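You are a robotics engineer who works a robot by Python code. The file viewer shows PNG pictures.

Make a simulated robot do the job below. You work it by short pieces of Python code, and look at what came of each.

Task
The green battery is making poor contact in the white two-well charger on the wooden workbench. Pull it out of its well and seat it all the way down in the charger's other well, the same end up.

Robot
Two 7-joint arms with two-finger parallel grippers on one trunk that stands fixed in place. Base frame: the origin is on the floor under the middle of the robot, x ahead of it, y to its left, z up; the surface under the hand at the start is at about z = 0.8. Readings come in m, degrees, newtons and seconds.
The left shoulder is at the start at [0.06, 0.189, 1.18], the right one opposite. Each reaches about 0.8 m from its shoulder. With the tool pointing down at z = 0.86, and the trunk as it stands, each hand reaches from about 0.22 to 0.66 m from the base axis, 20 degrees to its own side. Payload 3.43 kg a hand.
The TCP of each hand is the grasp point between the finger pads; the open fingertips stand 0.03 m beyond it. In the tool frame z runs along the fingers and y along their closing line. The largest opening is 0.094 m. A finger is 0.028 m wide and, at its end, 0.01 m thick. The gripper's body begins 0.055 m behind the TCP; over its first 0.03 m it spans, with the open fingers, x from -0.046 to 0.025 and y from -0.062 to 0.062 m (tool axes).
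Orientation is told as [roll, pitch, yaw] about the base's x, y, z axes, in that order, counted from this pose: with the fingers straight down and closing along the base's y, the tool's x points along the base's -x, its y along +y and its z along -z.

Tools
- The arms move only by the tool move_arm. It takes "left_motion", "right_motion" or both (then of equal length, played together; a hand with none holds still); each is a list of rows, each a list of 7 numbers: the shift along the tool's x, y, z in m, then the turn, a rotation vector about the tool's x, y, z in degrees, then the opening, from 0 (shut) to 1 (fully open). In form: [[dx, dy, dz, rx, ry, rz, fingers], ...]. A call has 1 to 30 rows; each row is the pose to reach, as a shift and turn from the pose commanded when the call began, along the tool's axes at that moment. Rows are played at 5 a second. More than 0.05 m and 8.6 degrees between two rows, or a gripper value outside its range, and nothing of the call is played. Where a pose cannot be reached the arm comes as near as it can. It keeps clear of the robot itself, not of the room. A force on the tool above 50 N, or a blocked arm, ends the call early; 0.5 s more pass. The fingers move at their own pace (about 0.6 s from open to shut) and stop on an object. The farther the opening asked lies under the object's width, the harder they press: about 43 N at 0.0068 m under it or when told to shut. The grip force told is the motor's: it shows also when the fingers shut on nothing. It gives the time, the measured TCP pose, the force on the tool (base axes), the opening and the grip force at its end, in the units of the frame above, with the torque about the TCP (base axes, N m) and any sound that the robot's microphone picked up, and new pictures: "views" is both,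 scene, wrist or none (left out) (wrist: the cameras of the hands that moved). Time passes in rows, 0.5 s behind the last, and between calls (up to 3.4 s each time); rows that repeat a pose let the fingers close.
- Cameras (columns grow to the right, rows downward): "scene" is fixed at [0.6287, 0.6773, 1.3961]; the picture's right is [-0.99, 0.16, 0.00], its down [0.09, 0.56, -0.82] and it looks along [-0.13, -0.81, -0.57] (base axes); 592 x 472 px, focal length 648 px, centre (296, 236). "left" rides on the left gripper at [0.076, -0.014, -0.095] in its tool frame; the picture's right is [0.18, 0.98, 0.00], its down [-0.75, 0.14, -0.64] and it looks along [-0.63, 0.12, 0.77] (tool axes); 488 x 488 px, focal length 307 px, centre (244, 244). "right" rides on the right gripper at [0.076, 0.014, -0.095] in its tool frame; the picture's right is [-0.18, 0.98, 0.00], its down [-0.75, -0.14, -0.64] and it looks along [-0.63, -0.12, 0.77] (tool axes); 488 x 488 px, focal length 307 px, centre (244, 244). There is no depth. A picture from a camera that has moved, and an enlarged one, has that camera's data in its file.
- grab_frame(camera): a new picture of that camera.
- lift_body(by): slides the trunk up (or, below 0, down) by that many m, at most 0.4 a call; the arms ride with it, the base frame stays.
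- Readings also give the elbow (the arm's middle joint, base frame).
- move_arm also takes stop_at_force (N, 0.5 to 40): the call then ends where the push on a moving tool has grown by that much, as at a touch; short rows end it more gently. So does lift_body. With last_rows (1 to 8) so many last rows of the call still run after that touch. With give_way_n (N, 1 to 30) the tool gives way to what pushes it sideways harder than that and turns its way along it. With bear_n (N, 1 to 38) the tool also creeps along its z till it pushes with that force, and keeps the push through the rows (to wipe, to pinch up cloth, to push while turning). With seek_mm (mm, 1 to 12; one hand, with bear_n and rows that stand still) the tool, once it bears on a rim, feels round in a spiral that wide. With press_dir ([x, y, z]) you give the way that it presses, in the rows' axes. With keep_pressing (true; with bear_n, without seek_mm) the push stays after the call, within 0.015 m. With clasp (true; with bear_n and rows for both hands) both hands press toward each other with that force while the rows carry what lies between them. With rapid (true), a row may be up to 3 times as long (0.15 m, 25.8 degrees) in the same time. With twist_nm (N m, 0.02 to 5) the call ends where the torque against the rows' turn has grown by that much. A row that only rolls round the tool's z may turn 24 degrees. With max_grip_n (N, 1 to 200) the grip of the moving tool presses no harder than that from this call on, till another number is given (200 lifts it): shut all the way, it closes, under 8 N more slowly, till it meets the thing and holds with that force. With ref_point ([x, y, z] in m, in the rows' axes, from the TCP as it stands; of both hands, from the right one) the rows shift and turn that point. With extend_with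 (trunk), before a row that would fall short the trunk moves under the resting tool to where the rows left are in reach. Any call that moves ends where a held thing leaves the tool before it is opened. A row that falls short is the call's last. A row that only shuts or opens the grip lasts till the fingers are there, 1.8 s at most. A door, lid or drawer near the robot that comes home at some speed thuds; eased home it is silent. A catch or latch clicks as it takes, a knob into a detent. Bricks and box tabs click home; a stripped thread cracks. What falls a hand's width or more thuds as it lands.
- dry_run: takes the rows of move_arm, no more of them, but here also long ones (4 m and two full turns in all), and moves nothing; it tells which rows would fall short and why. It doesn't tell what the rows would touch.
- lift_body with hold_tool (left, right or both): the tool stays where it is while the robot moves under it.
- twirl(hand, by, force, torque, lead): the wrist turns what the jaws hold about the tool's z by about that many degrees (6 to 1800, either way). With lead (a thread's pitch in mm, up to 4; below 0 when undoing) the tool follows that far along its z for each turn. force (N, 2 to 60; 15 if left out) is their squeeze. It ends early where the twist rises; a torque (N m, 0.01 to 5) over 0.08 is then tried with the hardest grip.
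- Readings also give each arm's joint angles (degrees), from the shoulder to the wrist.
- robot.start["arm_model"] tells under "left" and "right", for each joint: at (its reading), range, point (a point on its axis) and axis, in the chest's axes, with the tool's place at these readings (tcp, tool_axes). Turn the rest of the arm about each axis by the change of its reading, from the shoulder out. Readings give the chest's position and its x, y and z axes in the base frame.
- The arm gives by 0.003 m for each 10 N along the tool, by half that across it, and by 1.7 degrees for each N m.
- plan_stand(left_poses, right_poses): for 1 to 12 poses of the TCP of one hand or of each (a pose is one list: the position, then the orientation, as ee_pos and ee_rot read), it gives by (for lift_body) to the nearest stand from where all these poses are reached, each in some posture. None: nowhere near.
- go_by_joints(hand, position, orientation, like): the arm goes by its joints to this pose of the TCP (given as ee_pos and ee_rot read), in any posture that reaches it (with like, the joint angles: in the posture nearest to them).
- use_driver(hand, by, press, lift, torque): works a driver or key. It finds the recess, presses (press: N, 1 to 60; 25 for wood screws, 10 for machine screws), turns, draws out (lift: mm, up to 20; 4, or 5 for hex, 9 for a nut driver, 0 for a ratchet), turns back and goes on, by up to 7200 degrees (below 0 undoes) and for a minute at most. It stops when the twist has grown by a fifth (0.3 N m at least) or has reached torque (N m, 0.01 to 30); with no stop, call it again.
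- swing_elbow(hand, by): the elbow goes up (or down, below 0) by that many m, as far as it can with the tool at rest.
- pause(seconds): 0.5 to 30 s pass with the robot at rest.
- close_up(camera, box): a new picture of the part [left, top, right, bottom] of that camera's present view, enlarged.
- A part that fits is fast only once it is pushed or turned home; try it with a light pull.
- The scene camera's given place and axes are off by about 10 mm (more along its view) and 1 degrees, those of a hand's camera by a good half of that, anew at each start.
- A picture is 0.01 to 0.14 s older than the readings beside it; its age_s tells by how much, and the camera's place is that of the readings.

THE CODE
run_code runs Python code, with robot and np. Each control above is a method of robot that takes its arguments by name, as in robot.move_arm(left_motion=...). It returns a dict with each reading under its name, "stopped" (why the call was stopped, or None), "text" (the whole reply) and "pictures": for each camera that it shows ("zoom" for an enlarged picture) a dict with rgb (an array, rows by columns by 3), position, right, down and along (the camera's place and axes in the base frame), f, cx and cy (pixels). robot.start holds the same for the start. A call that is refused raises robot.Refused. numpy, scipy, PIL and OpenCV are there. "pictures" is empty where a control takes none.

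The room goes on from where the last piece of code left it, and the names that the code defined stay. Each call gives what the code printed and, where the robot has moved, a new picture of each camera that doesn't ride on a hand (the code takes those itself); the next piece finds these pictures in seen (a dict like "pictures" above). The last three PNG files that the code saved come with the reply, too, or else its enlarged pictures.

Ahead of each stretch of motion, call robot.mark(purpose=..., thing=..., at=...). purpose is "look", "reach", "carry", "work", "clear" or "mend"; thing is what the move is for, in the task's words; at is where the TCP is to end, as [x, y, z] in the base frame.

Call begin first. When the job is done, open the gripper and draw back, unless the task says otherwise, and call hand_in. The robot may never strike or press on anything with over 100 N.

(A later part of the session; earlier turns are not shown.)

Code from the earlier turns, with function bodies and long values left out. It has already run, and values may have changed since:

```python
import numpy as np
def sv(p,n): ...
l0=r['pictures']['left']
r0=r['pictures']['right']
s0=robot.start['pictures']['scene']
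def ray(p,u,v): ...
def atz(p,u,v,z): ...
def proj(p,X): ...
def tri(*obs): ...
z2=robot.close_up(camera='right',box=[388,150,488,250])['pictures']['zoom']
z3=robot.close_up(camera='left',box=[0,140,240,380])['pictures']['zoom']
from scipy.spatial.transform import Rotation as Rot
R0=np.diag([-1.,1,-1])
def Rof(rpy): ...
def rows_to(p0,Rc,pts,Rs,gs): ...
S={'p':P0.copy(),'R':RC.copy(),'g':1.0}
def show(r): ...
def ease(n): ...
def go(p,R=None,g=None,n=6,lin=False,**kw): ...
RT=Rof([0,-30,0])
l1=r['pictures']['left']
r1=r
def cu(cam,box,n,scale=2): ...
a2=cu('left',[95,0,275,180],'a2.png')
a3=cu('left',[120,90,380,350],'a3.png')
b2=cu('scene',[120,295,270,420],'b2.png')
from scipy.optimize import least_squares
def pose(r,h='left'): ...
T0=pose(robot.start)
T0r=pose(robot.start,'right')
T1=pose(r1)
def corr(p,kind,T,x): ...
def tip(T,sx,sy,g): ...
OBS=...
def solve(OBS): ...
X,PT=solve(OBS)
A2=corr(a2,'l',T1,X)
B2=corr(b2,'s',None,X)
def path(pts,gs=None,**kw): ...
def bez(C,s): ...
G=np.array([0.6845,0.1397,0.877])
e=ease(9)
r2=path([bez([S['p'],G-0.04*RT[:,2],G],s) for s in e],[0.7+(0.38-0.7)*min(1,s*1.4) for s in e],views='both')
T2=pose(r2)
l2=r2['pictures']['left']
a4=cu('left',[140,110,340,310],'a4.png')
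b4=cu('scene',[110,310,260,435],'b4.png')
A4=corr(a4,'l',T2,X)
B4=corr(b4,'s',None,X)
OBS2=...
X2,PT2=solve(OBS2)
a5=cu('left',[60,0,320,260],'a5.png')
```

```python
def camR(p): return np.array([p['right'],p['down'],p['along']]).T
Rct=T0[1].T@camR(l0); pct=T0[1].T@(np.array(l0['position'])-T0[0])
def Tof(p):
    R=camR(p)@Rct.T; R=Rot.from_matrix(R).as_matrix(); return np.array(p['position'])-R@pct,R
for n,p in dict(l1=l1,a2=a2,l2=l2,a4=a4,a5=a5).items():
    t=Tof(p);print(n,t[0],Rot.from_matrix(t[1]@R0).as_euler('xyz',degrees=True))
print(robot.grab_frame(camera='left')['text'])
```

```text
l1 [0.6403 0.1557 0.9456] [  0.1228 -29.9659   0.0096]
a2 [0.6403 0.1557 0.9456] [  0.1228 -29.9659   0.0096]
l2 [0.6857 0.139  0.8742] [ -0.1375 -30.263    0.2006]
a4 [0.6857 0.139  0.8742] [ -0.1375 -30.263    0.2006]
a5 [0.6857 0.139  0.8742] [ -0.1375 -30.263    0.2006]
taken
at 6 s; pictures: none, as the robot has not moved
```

```python
T1n=Tof(l1);T2n=Tof(l2)
def sub(o):
    m=lambda T: T1n if T is T1 else T2n if T is T2 else T
    n=o[3] if isinstance(o[3],str) else (o[3][0],m(o[3][1]),*o[3][2:])
    return (o[0],o[1],m(o[2]),n,*o[4:])
OBS3=[sub(o) for o in OBS2]+[(a5,'l',T2n,'d1',423,239,.0003),(a5,'l',T2n,'d2',408,45,.0003),(a5,'l',T2n,'d4',929,340,.0003)]
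X3,PT3=solve(OBS3)
print('nub in tool',T2n[1].T@(PT3['nub']-T2n[0]), 'rel',PT3['nub']-T2n[0])
A2=corr(a2,'l',T1n,X3);B2=corr(b2,'s',None,X3)
w1=np.array([tri((A2,*a),(B2,*b))[0] for a,b in [((822,562),(425,808)),((605,522),(420,688)),((790,720),(240,832)),((596,688),(242,708))]])
w2=np.array([tri((A2,*a),(B2,*b))[0] for a,b in [((293,468),(418,524)),((64,425),(413,417)),((322,638),(246,545)),((119,605),(249,435))]])
print(w1.mean(0),w2.mean(0),w2-w1)
```

```text
cost 17.100583374894722 max 2.73297342321601
[[ 0.0033  0.0022 -0.0007 -0.0277  0.0023 -0.0071]
 [-0.0057  0.0032  0.0085  0.0246  0.01    0.0133]
 [-0.0007 -0.0024  0.0001  0.0046 -0.0017  0.003 ]] [ 0.0002  0.001  -0.0003]
c1 [0.721  0.1492 0.8863] [0.0008 0.0004 0.0008]
c2 [0.7239 0.1498 0.9025] [0.0008 0.0006 0.0009]
d1 [0.6653 0.1031 0.8162] [0.0008 0.0005 0.001 ]
d2 [0.6475 0.1032 0.8162] [0.0008 0.0005 0.001 ]
d3 [0.6474 0.1537 0.8163] [0.0008 0.0004 0.001 ]
d4 [0.6652 0.1536 0.8163] [0.0008 0.0004 0.0009]
nub [0.6996 0.1391 0.8672] [0.0007 0.0003 0.0007]
wb1 [ 0.4289 -0.0361  0.8477] [0.0018 0.0022 0.003 ]
wb2 [0.43   0.0181 0.8457] [0.0017 0.0021 0.0027]
nub in tool [-0.0085  0.0001  0.013 ] rel [ 0.0139  0.0001 -0.0069]
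[0.6992 0.1385 0.8331] [0.6996 0.0775 0.8332] [[ 0.0006 -0.0609  0.0001]
 [ 0.0006 -0.0612  0.0002]
 [ 0.0004 -0.0611 -0.0001]
 [ 0.0001 -0.0609  0.0003]]
at 6 s; pictures: none, as the robot has not moved
```

```python
S['p']=np.array([0.6857,0.139,0.8742]); GP=S['p'].copy()
robot.mark(purpose='reach',thing='green battery',at=GP.tolist())
r3=path([GP],[0.0],max_grip_n=40,views='wrist'); print(r3['text'])
a6=cu('left',[140,110,340,310],'a6.png'); print(Tof(a6)[0])
assert 0.009<r3['left_opening']<0.017
robot.mark(purpose='work',thing='green battery',at=(GP+[0,0,0.028]).tolist())
r4=path([GP+[0,0,z] for z in (0.002,0.005,0.008)],stop_at_force=20,views='wrist'); print(r4['text'])
a7=cu('left',[140,110,340,310],'a7.png'); print(Tof(a7)[0])
b7=cu('scene',[110,310,260,435],'b7.png')
```

```text
{'stopped': None, 'clock': 6.8, 'left_ee_pos': [0.6849, 0.1397, 0.8748], 'left_ee_rot': [-0.2, -30.3, 0.2], 'left_wrist_force': [1.1, -0.1, -0.3], 'left_wrist_torque': [0.02, -0.01, -0.01], 'left_opening': 0.0128, 'left_grasp_force': 42.9, 'left_joint angles': [-5.3, 67.9, 15.1, 53.1, -11.3, 14.0, 15.8], 'chest position': [0.0019, 0.0003, 1.1797]}
clock: 6.8
left_ee_pos: [0.6849, 0.1397, 0.8748]
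left_ee_rot: [-0.2, -30.3, 0.2]
left_wrist_force: [1.1, -0.1, -0.3]
left_mean force: [0.0, -0.17, 0.52]
left_wrist_torque: [0.02, -0.01, -0.01]
left_opening: 0.0128
left_grasp_force: 42.9
left_joint angles: [-5.3, 67.9, 15.1, 53.1, -11.3, 14.0, 15.8]
left_elbow: [0.3701, 0.1571, 1.2241]
right_ee_pos: [0.4624, -0.1526, 1.0752]
right_ee_rot: [-0.1, 0.0, 0.0]
right_wrist_force: [-0.3, -0.6, 0.3]
right_mean force: [0.27, -0.17, 0.23]
right_wrist_torque: [0.0, 0.03, 0.03]
right_opening: 0.0938
right_grasp_force: 0.0
right_joint angles: [-5.1, 13.4, 29.2, 86.9, 0.0, 50.4, 5.1]
right_elbow: [0.2289, -0.1769, 1.4272]
left joints allow a turn about the tool's z of: [190.0, -160.0]
trunk travel left (down, up): [-0.752, 0.238]
chest position: [0.0019, 0.0003, 1.1797]
chest axes: [[1.0, 0.0, -0.0023], [0.0, 1.0, 0.0], [0.0023, 0.0, 1.0]]
[0.686  0.1392 0.8742]
{'stopped': None, 'clock': 7.8, 'left_ee_pos': [0.6831, 0.1406, 0.8829], 'left_ee_rot': [-0.2, -30.3, 0.2], 'left_wrist_force': [-0.5, 0.9, -0.7], 'left_wrist_torque': [-0.03, -0.01, 0.04], 'left_opening': 0.0128, 'left_grasp_force': 43.0, 'left_joint angles': [-5.4, 66.4, 15.3, 54.1, -11.2, 14.2, 15.7], 'chest position': [0.0018, 0.0003, 1.1797]}
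clock: 7.8
left_ee_pos: [0.6831, 0.1406, 0.8829]
left_ee_rot: [-0.2, -30.3, 0.2]
left_wrist_force: [-0.5, 0.9, -0.7]
left_wrist_torque: [-0.03, -0.01, 0.04]
left_opening: 0.0128
left_grasp_force: 43.0
left_joint angles: [-5.4, 66.4, 15.3, 54.1, -11.2, 14.2, 15.7]
left_elbow: [0.3679, 0.1615, 1.2346]
right_ee_pos: [0.4623, -0.1526, 1.0752]
right_ee_rot: [-0.1, 0.0, 0.0]
right_wrist_force: [0.6, 0.1, 0.5]
right_wrist_torque: [0.0, 0.02, 0.01]
right_opening: 0.0938
right_grasp_force: 0.1
right_joint angles: [-5.1, 13.4, 29.2, 87.0, 0.0, 50.4, 5.1]
right_elbow: [0.2289, -0.1769, 1.4272]
left joints allow a turn about the tool's z of: [190.0, -160.0]
trunk travel left (down, up): [-0.752, 0.238]
chest position: [0.0018, 0.0003, 1.1797]
chest axes: [[1.0, 0.0, -0.0023], [0.0, 1.0, 0.0001], [0.0023, -0.0001, 1.0]]
[0.6845 0.1407 0.8826]
at 8 s; pictures: scene, a6.png, a7.png, b7.png
```

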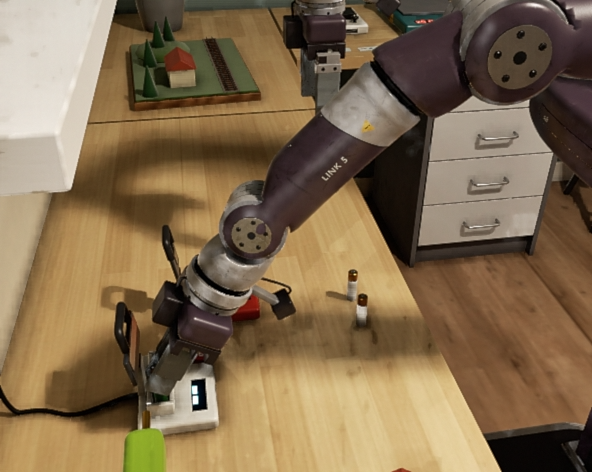

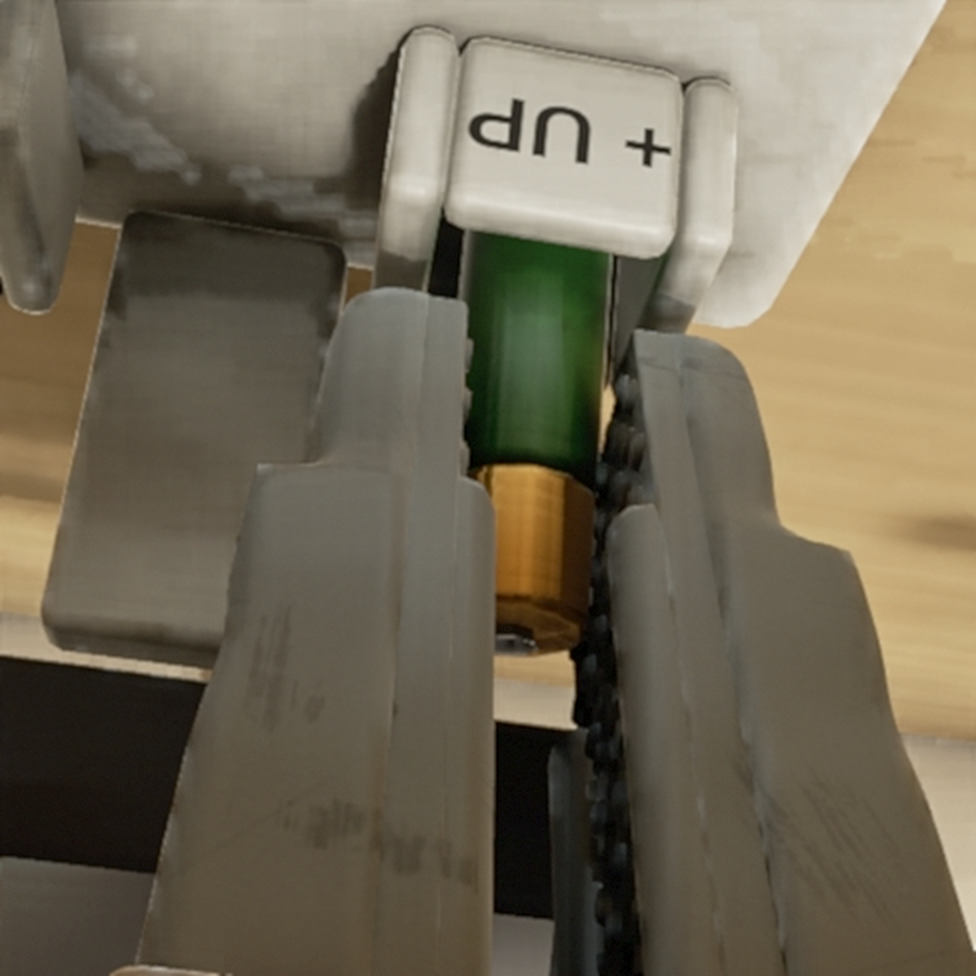

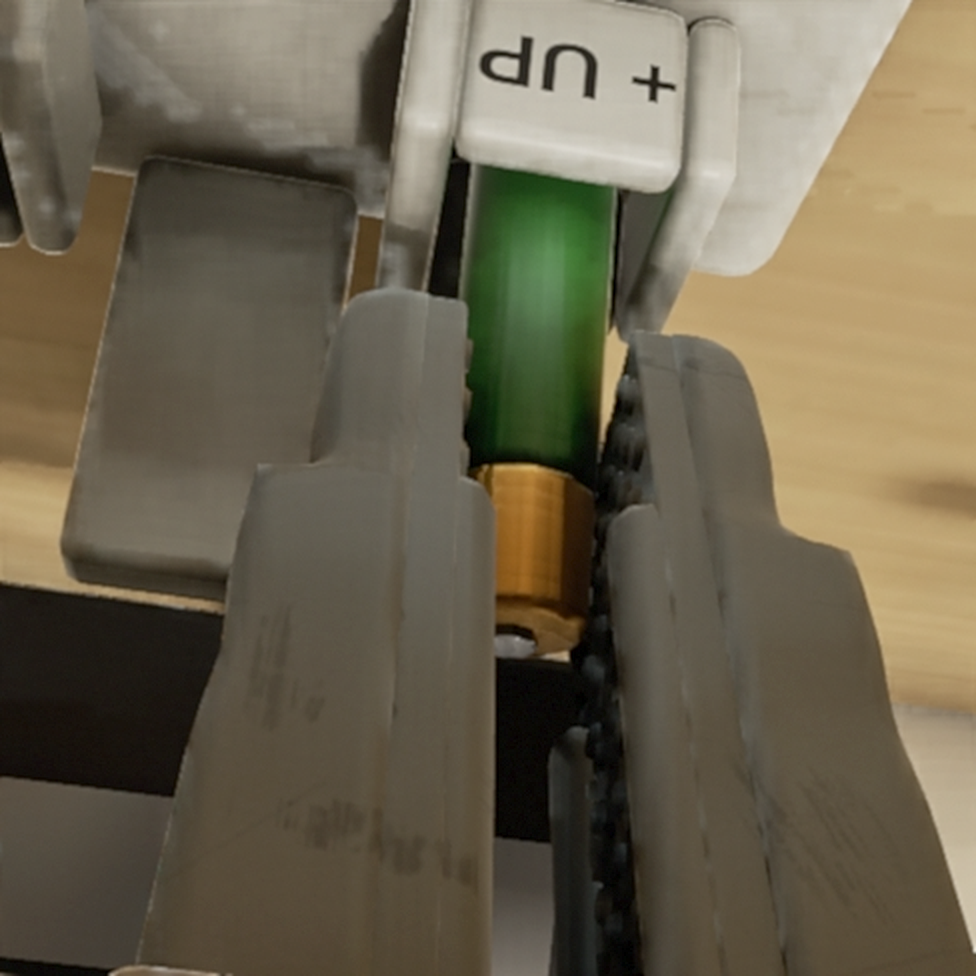

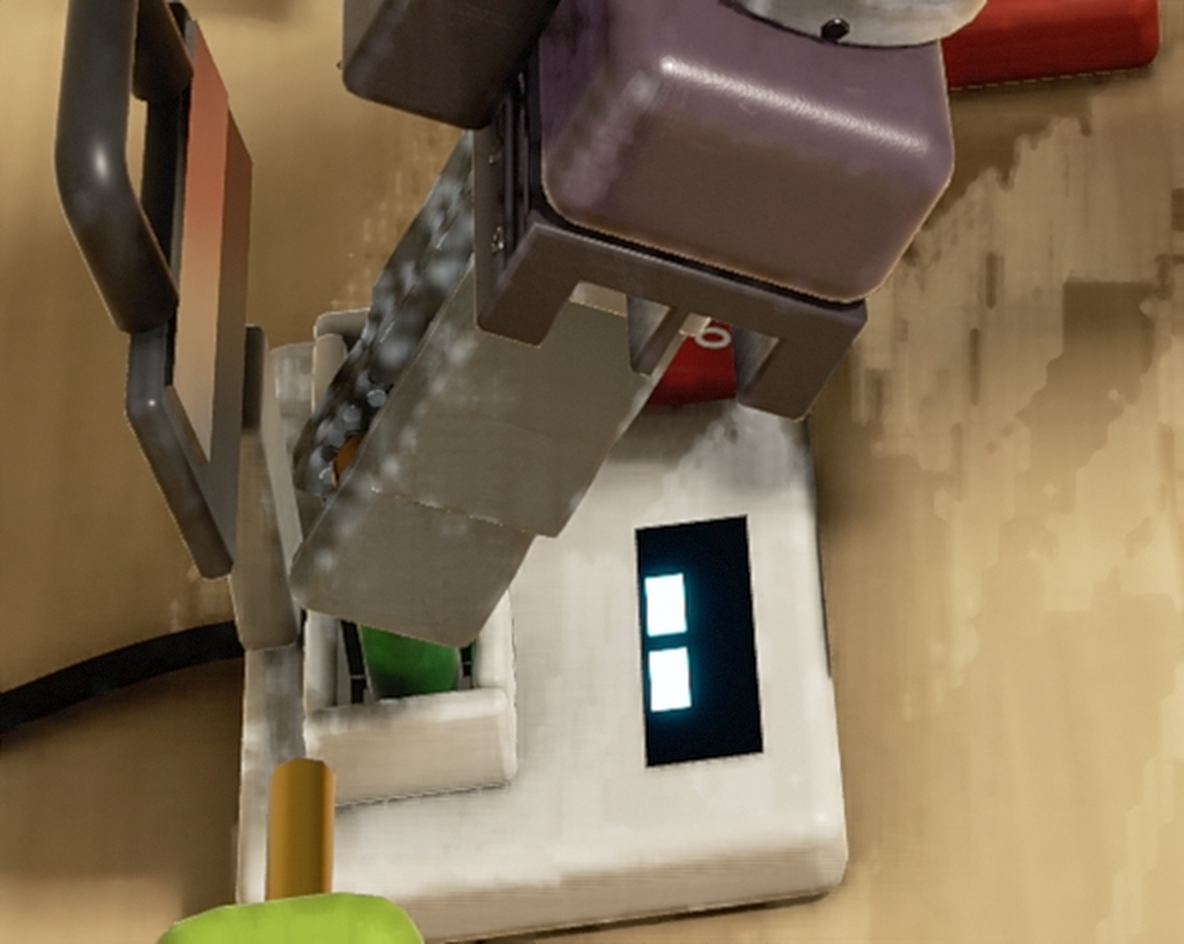

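```python
DY=-0.0604
H=GP+[0.0003,DY,0.025]
robot.mark(purpose='carry',thing='green battery',at=(GP+[0.0003,DY,0]).tolist())
pts=[GP+[0,0,.013],GP+[0,0,.020],GP+[0,0,.027],GP+[0,-.002,.032],GP+[0,-.011,.035],GP+[0,-.026,.036],GP+[0,-.042,.035],GP+[0.0002,-.054,.033],GP+[0.0003,-.0595,.029],H]
r5=path(pts,views='wrist'); l5=r5['pictures']['left']; sv(l5,'l5.png')
a8=cu('left',[160,60,360,260],'a8.png'); print(Tof(a8)[0])
b8=cu('scene',[110,300,230,400],'b8.png')
```

```text
{'stopped': None, 'clock': 10.2, 'left_ee_pos': [0.6843, 0.0801, 0.9004], 'left_ee_rot': [-0.1, -30.3, 0.2], 'left_wrist_force': [0.0, -0.7, -0.4], 'left_wrist_torque': [-0.01, -0.02, -0.05], 'left_opening': 0.0128, 'left_grasp_force': 43.0, 'left_joint angles': [-11.9, 65.7, 15.4, 51.3, -18.8, 18.8, 28.4], 'chest position': [0.0019, 0.0001, 1.1797]}
[0.6852 0.0789 0.9004]
at 10 s; pictures: scene, l5.png, a8.png, b8.png
```

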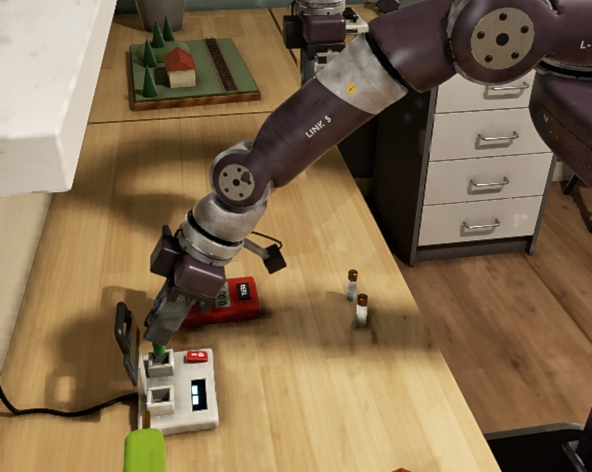

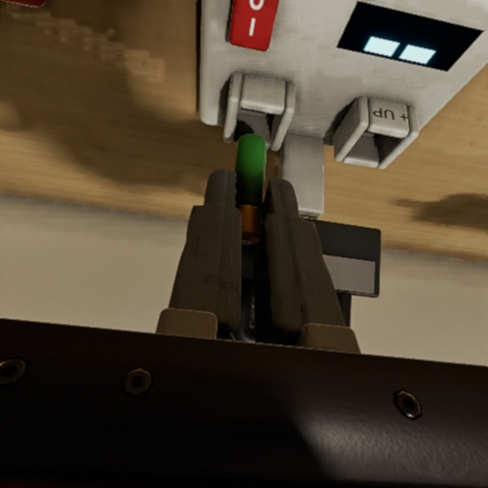

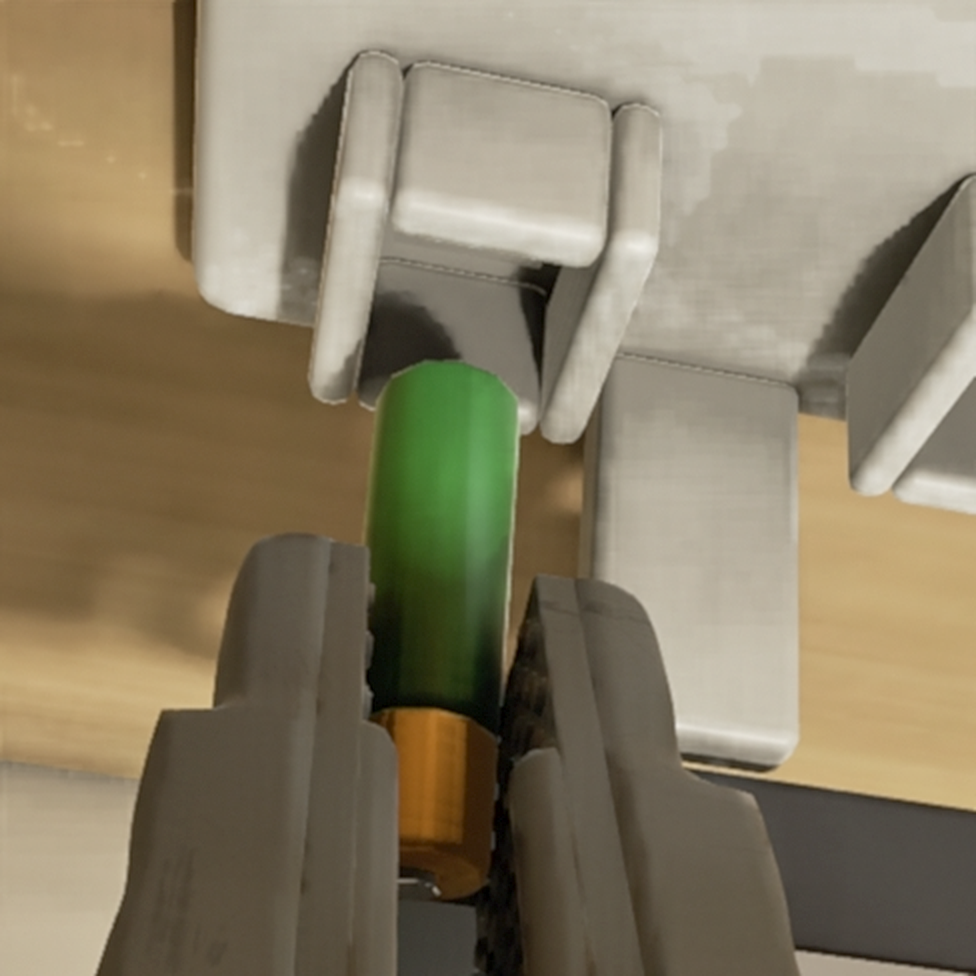

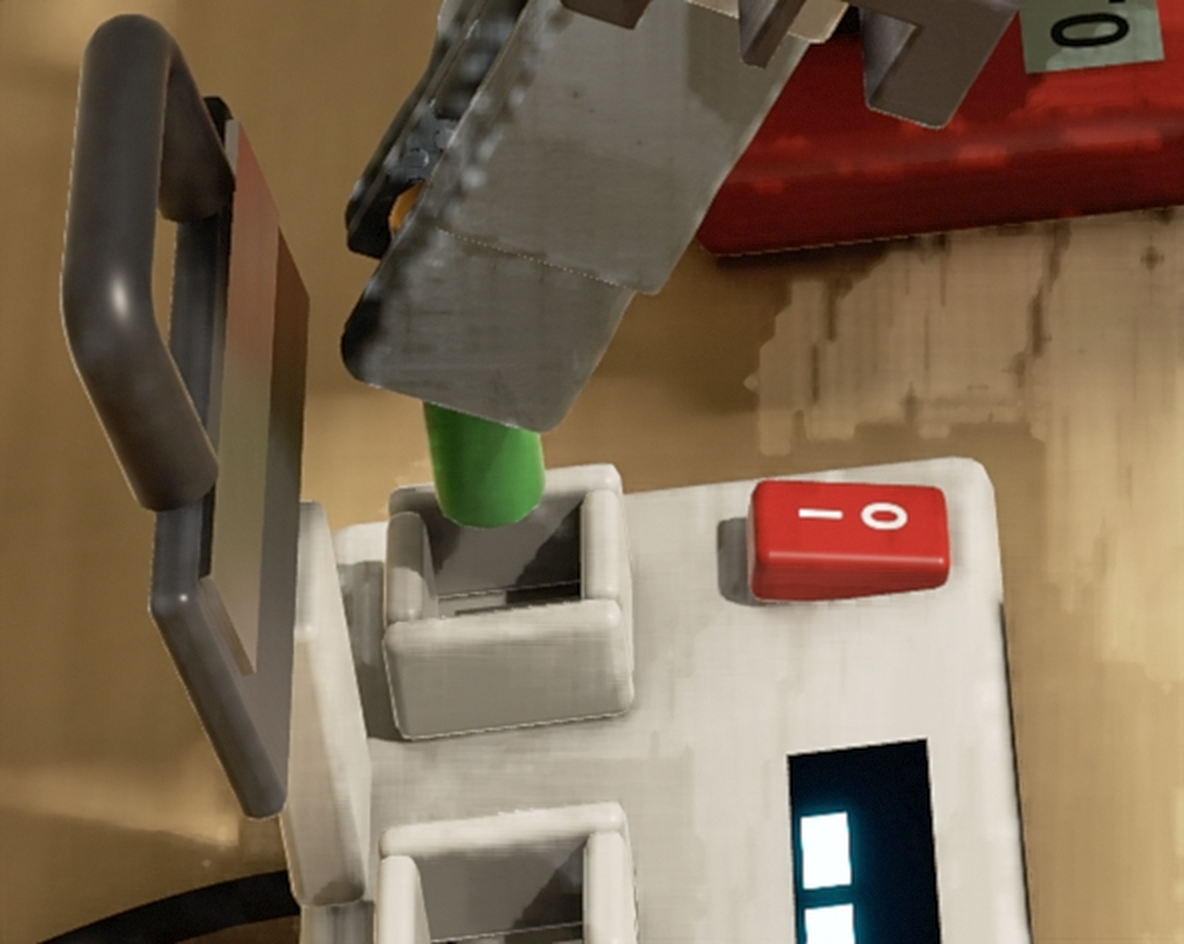

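```python
T5=Tof(a8);A8=corr(a8,'l',T5,X3);B8=corr(b8,'s',None,X3)
w=np.array([tri((A8,*a),(B8,*b))[0] for a,b in [((633,240),(610,610)),((358,198),(605,474)),((563,432),(398,635)),((330,392),(402,497))]])
bb=tri((A8,447,403),(B8,490,488));print(w,w.mean(0),bb,bb[0]-w.mean(0))
b9=cu('scene',[115,340,210,416],'b9.png')
```

```text
[[0.6852 0.0915 0.8331]
 [0.6859 0.0661 0.8335]
 [0.7122 0.0916 0.8336]
 [0.7123 0.0661 0.8337]] [0.6989 0.0788 0.8335] (array([0.6994, 0.0774, 0.8434]), [array([-5.9,  7.2]), array([4.5, 4.9])]) [ 0.0005 -0.0014  0.0099]
at 10 s; pictures: b9.png
```

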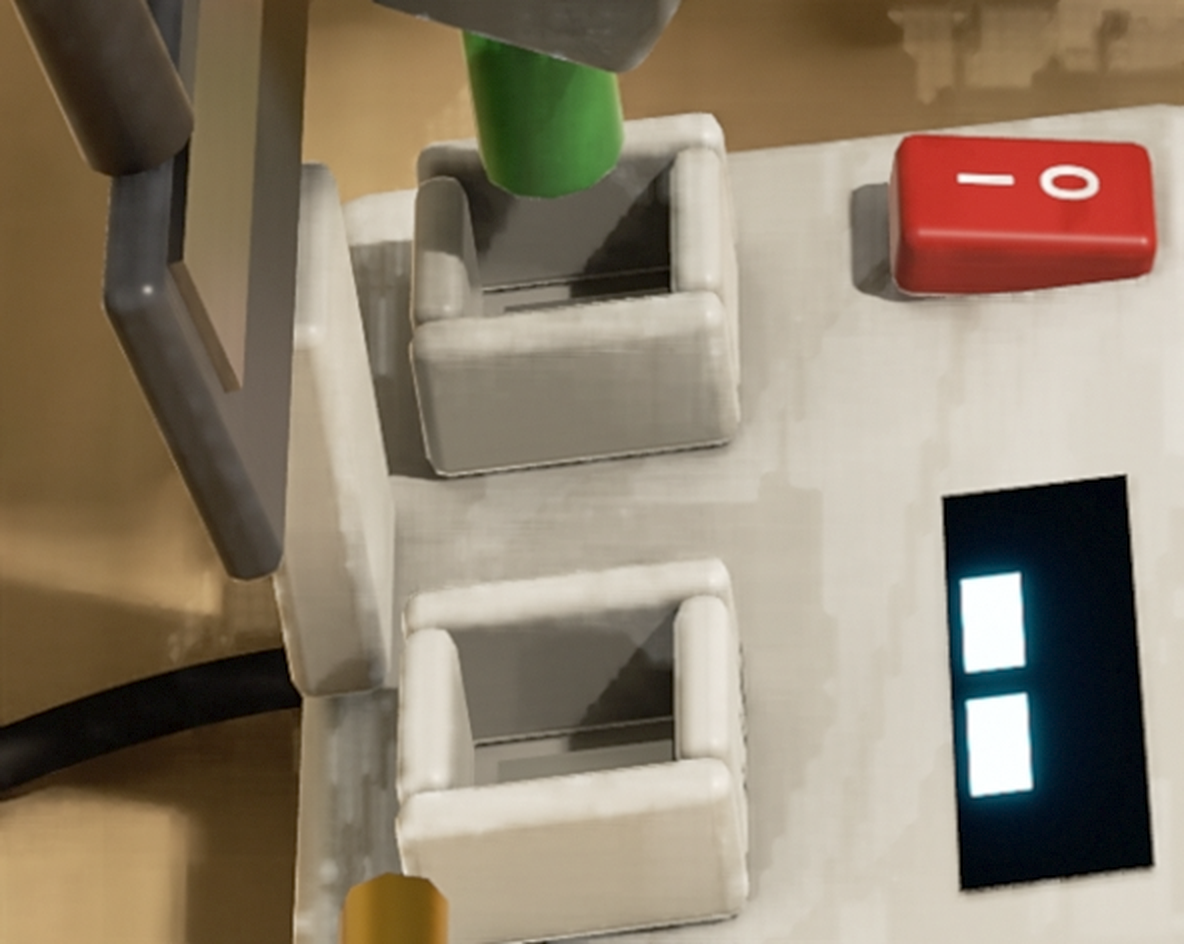

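```python
E=GP+[0.0001,DY+0.0007,0]
robot.mark(purpose='carry',thing='green battery',at=E.tolist())
r6=path([E+[0,0,z] for z in (.021,.016,.011,.007,.004,.002,.0005,-.001,-.002,-.003,-.004)],stop_at_force=5,views='wrist'); print(r6['text'])
a9=cu('left',[140,110,340,310],'a9.png'); print(Tof(a9)[0])
b10=cu('scene',[110,300,230,400],'b10.png')
```

```text
{'stopped': "stopped in row 11 (left hand): the force on the tool changed by as much as was asked; the commanded pose now lies on the row's line, as far along as the tool got", 'clock': 13.0, 'left_ee_pos': [0.6835, 0.0804, 0.8751], 'left_ee_rot': [-0.1, -30.3, 0.2], 'left_wrist_force': [-0.6, 0.0, -0.1], 'left_wrist_torque': [0.02, -0.01, -0.02], 'left_opening': 0.0128, 'left_grasp_force': 43.3, 'left_joint angles': [-11.8, 69.5, 15.5, 48.5, -20.0, 17.7, 29.5], 'chest position': [0.0018, 0.0001, 1.1796]}
clock: 13.0
left_ee_pos: [0.6835, 0.0804, 0.8751]
left_ee_rot: [-0.1, -30.3, 0.2]
left_wrist_force: [-0.6, 0.0, -0.1]
left_wrist_torque: [0.02, -0.01, -0.02]
left_opening: 0.0128
left_grasp_force: 43.3
left_joint angles: [-11.8, 69.5, 15.5, 48.5, -20.0, 17.7, 29.5]
left_elbow: [0.3607, 0.1242, 1.2154]
right_ee_pos: [0.4624, -0.1529, 1.0752]
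right_ee_rot: [-0.1, 0.0, 0.0]
right_wrist_force: [-0.2, 0.1, -0.4]
right_wrist_torque: [-0.01, 0.0, 0.0]
right_opening: 0.0938
right_grasp_force: 0.0
right_joint angles: [-5.1, 13.4, 29.2, 86.9, 0.0, 50.4, 5.1]
right_elbow: [0.2303, -0.1768, 1.4287]
left joints allow a turn about the tool's z of: [200.0, -150.0]
trunk travel left (down, up): [-0.752, 0.238]
chest position: [0.0018, 0.0001, 1.1796]
chest axes: [[1.0, 0.0, -0.0022], [0.0, 1.0, 0.0003], [0.0022, -0.0003, 1.0]]
stopped in row 11 (left hand): the force on the tool changed by as much as was asked; the commanded pose now lies on the row's line, as far along as the tool got
[0.6847 0.0799 0.8759]
at 13 s; pictures: scene, a9.png, b10.png
```

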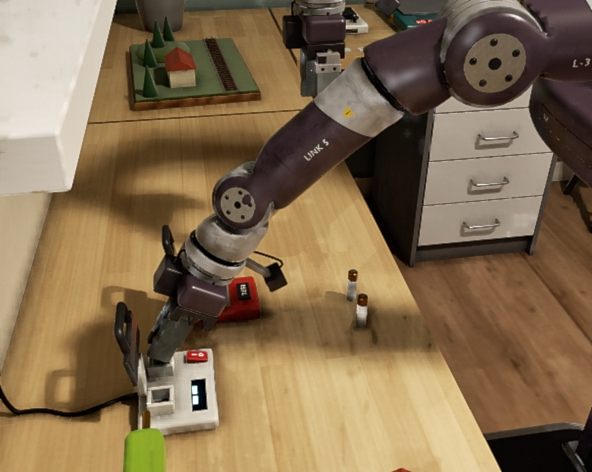

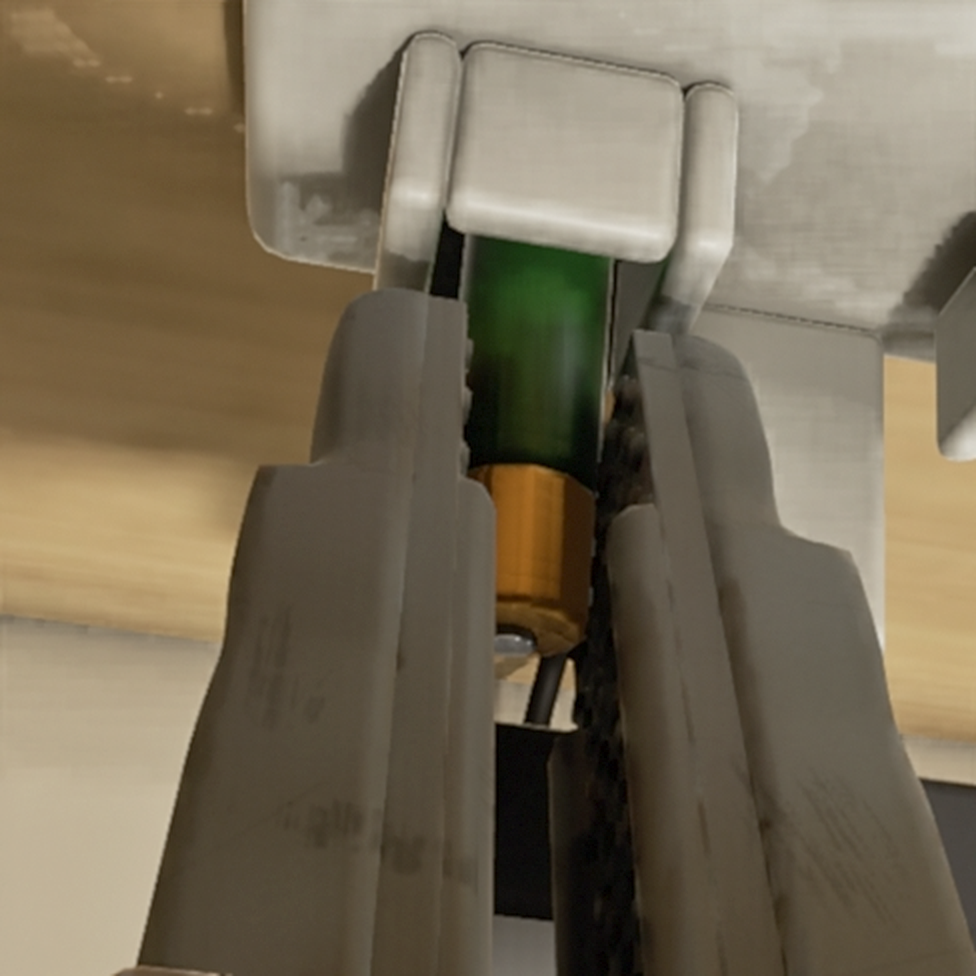

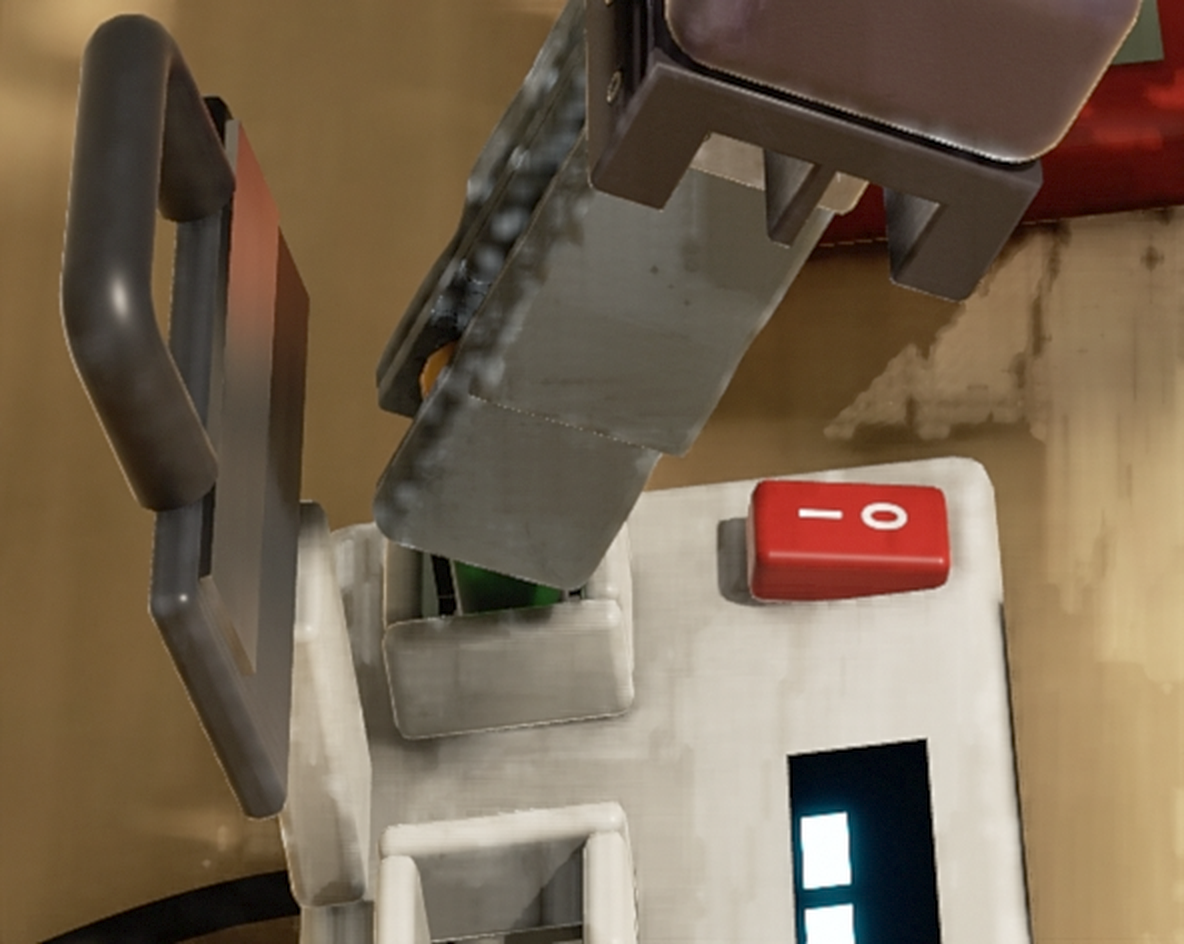

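```python
p=S['p'].copy(); END=np.array([0.60,0.11,0.99])
robot.mark(purpose='clear',thing='green battery',at=END.tolist())
e=ease(9)
r7=path([p,p,p]+[bez([p,p-0.06*RT[:,2],END],s) for s in e],[0.2,0.32,0.4]+[0.4+0.6*s for s in e],views='both'); print(r7['text'])
l7=r7['pictures']['left'];T7=Tof(l7)
c=proj(corr(l7,'l',T7,X3),[0.69,0.11,0.835]);print(c)
t=max(0,c[1]-70)
a10=cu('left',[c[0]-70,t,c[0]+70,t+140],'a10.png')
b11=cu('scene',[110,320,230,420],'b11.png')
```

```text
{'stopped': None, 'clock': 16.3, 'left_ee_pos': [0.6009, 0.1104, 0.9886], 'left_ee_rot': [-0.1, -29.8, 0.1], 'left_wrist_force': [-0.4, 0.3, 0.2], 'left_wrist_torque': [-0.02, 0.01, 0.0], 'left_opening': 0.0919, 'left_grasp_force': 0.0, 'left_joint angles': [-10.1, 33.5, 29.1, 77.8, -26.5, 11.2, 34.8], 'chest position': [0.0015, 0.0002, 1.1797]}
clock: 16.3
left_ee_pos: [0.6009, 0.1104, 0.9886]
left_ee_rot: [-0.1, -29.8, 0.1]
left_wrist_force: [-0.4, 0.3, 0.2]
left_wrist_torque: [-0.02, 0.01, 0.0]
left_opening: 0.0919
left_grasp_force: 0.0
left_joint angles: [-10.1, 33.5, 29.1, 77.8, -26.5, 11.2, 34.8]
left_elbow: [0.3008, 0.147, 1.3545]
right_ee_pos: [0.4625, -0.1527, 1.0751]
right_ee_rot: [-0.1, 0.0, 0.0]
right_wrist_force: [-0.9, 0.9, -0.6]
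right_wrist_torque: [0.01, 0.04, 0.04]
right_opening: 0.0938
right_grasp_force: 0.0
right_joint angles: [-5.1, 13.5, 29.2, 86.8, 0.0, 50.5, 5.1]
right_elbow: [0.2271, -0.175, 1.4262]
left joints allow a turn about the tool's z of: [220.0, -150.0]
trunk travel left (down, up): [-0.752, 0.238]
chest position: [0.0015, 0.0002, 1.1797]
chest axes: [[1.0, 0.0, -0.002], [0.0, 1.0, 0.0001], [0.002, -0.0001, 1.0]]
[250.0088 108.0925]
at 16 s; pictures: scene, a10.png, b11.png
```

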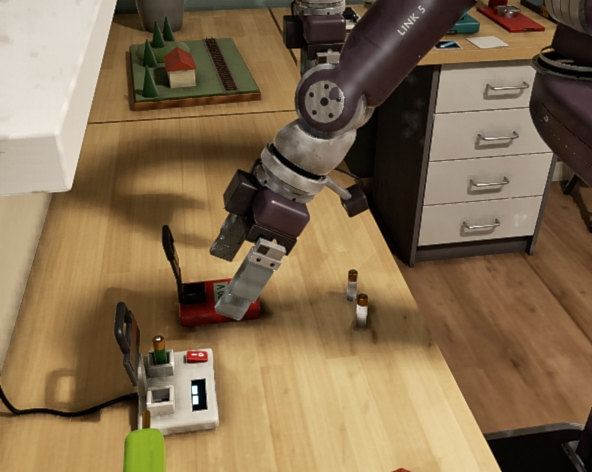

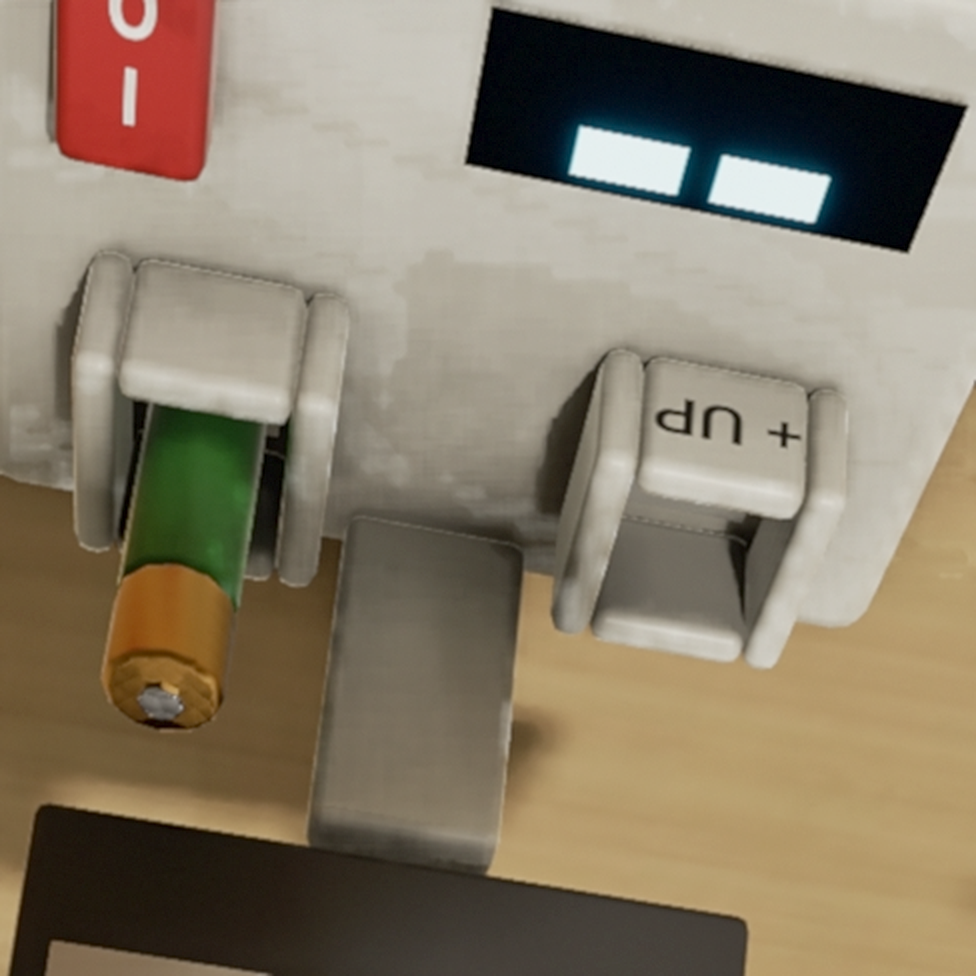

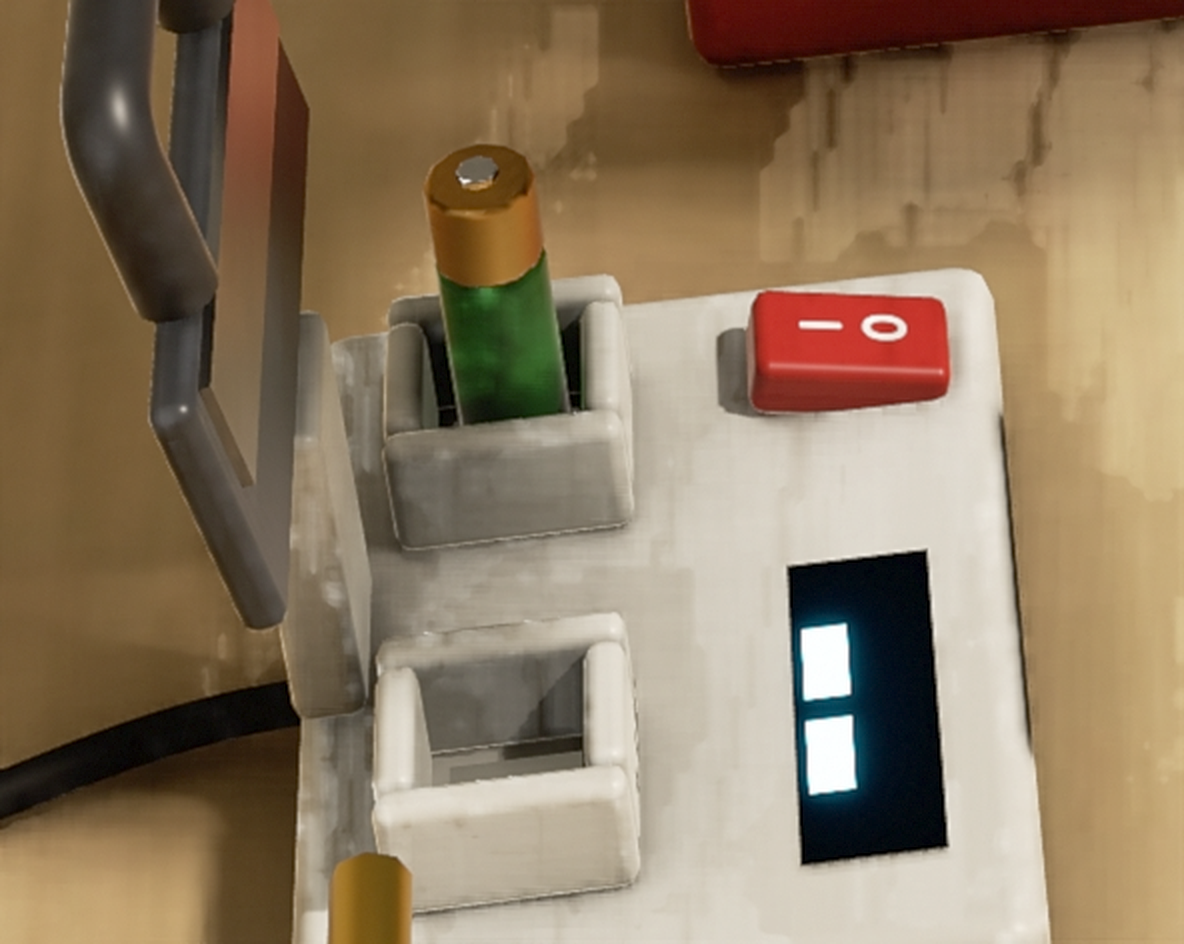

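```python
A=corr(a10,'l',T7,X3);B=corr(b11,'s',None,X3)
n=tri((A,159,704),(B,477,170));d=tri((A,466,163),(B,787,566));print(n,d)
print('top over charger deck now',n[0][2]-d[0][2],'before',PT3['nub'][2]-PT3['d1'][2])
w=np.array([tri((A,*a),(B,*b))[0] for a,b in [((317,405),(610,421)),((93,365),(605,285)),((297,576),(398,446)),((93,540),(402,308))]]);print(n[0]-w.mean(0))
```

```text
(array([0.6991, 0.0764, 0.8659]), [array([ 1.1, -1.8]), array([-1. , -1.9])]) (array([0.6654, 0.1017, 0.8148]), [array([-0. , -0.5]), array([-0.2, -0.6])])
top over charger deck now 0.05106368806212991 before 0.050985538813049125
[-0.0005  0.0004  0.0343]
at 16 s; pictures: none, as the robot has not moved
```

Request:
hand_in()

```text
Handed in.
```

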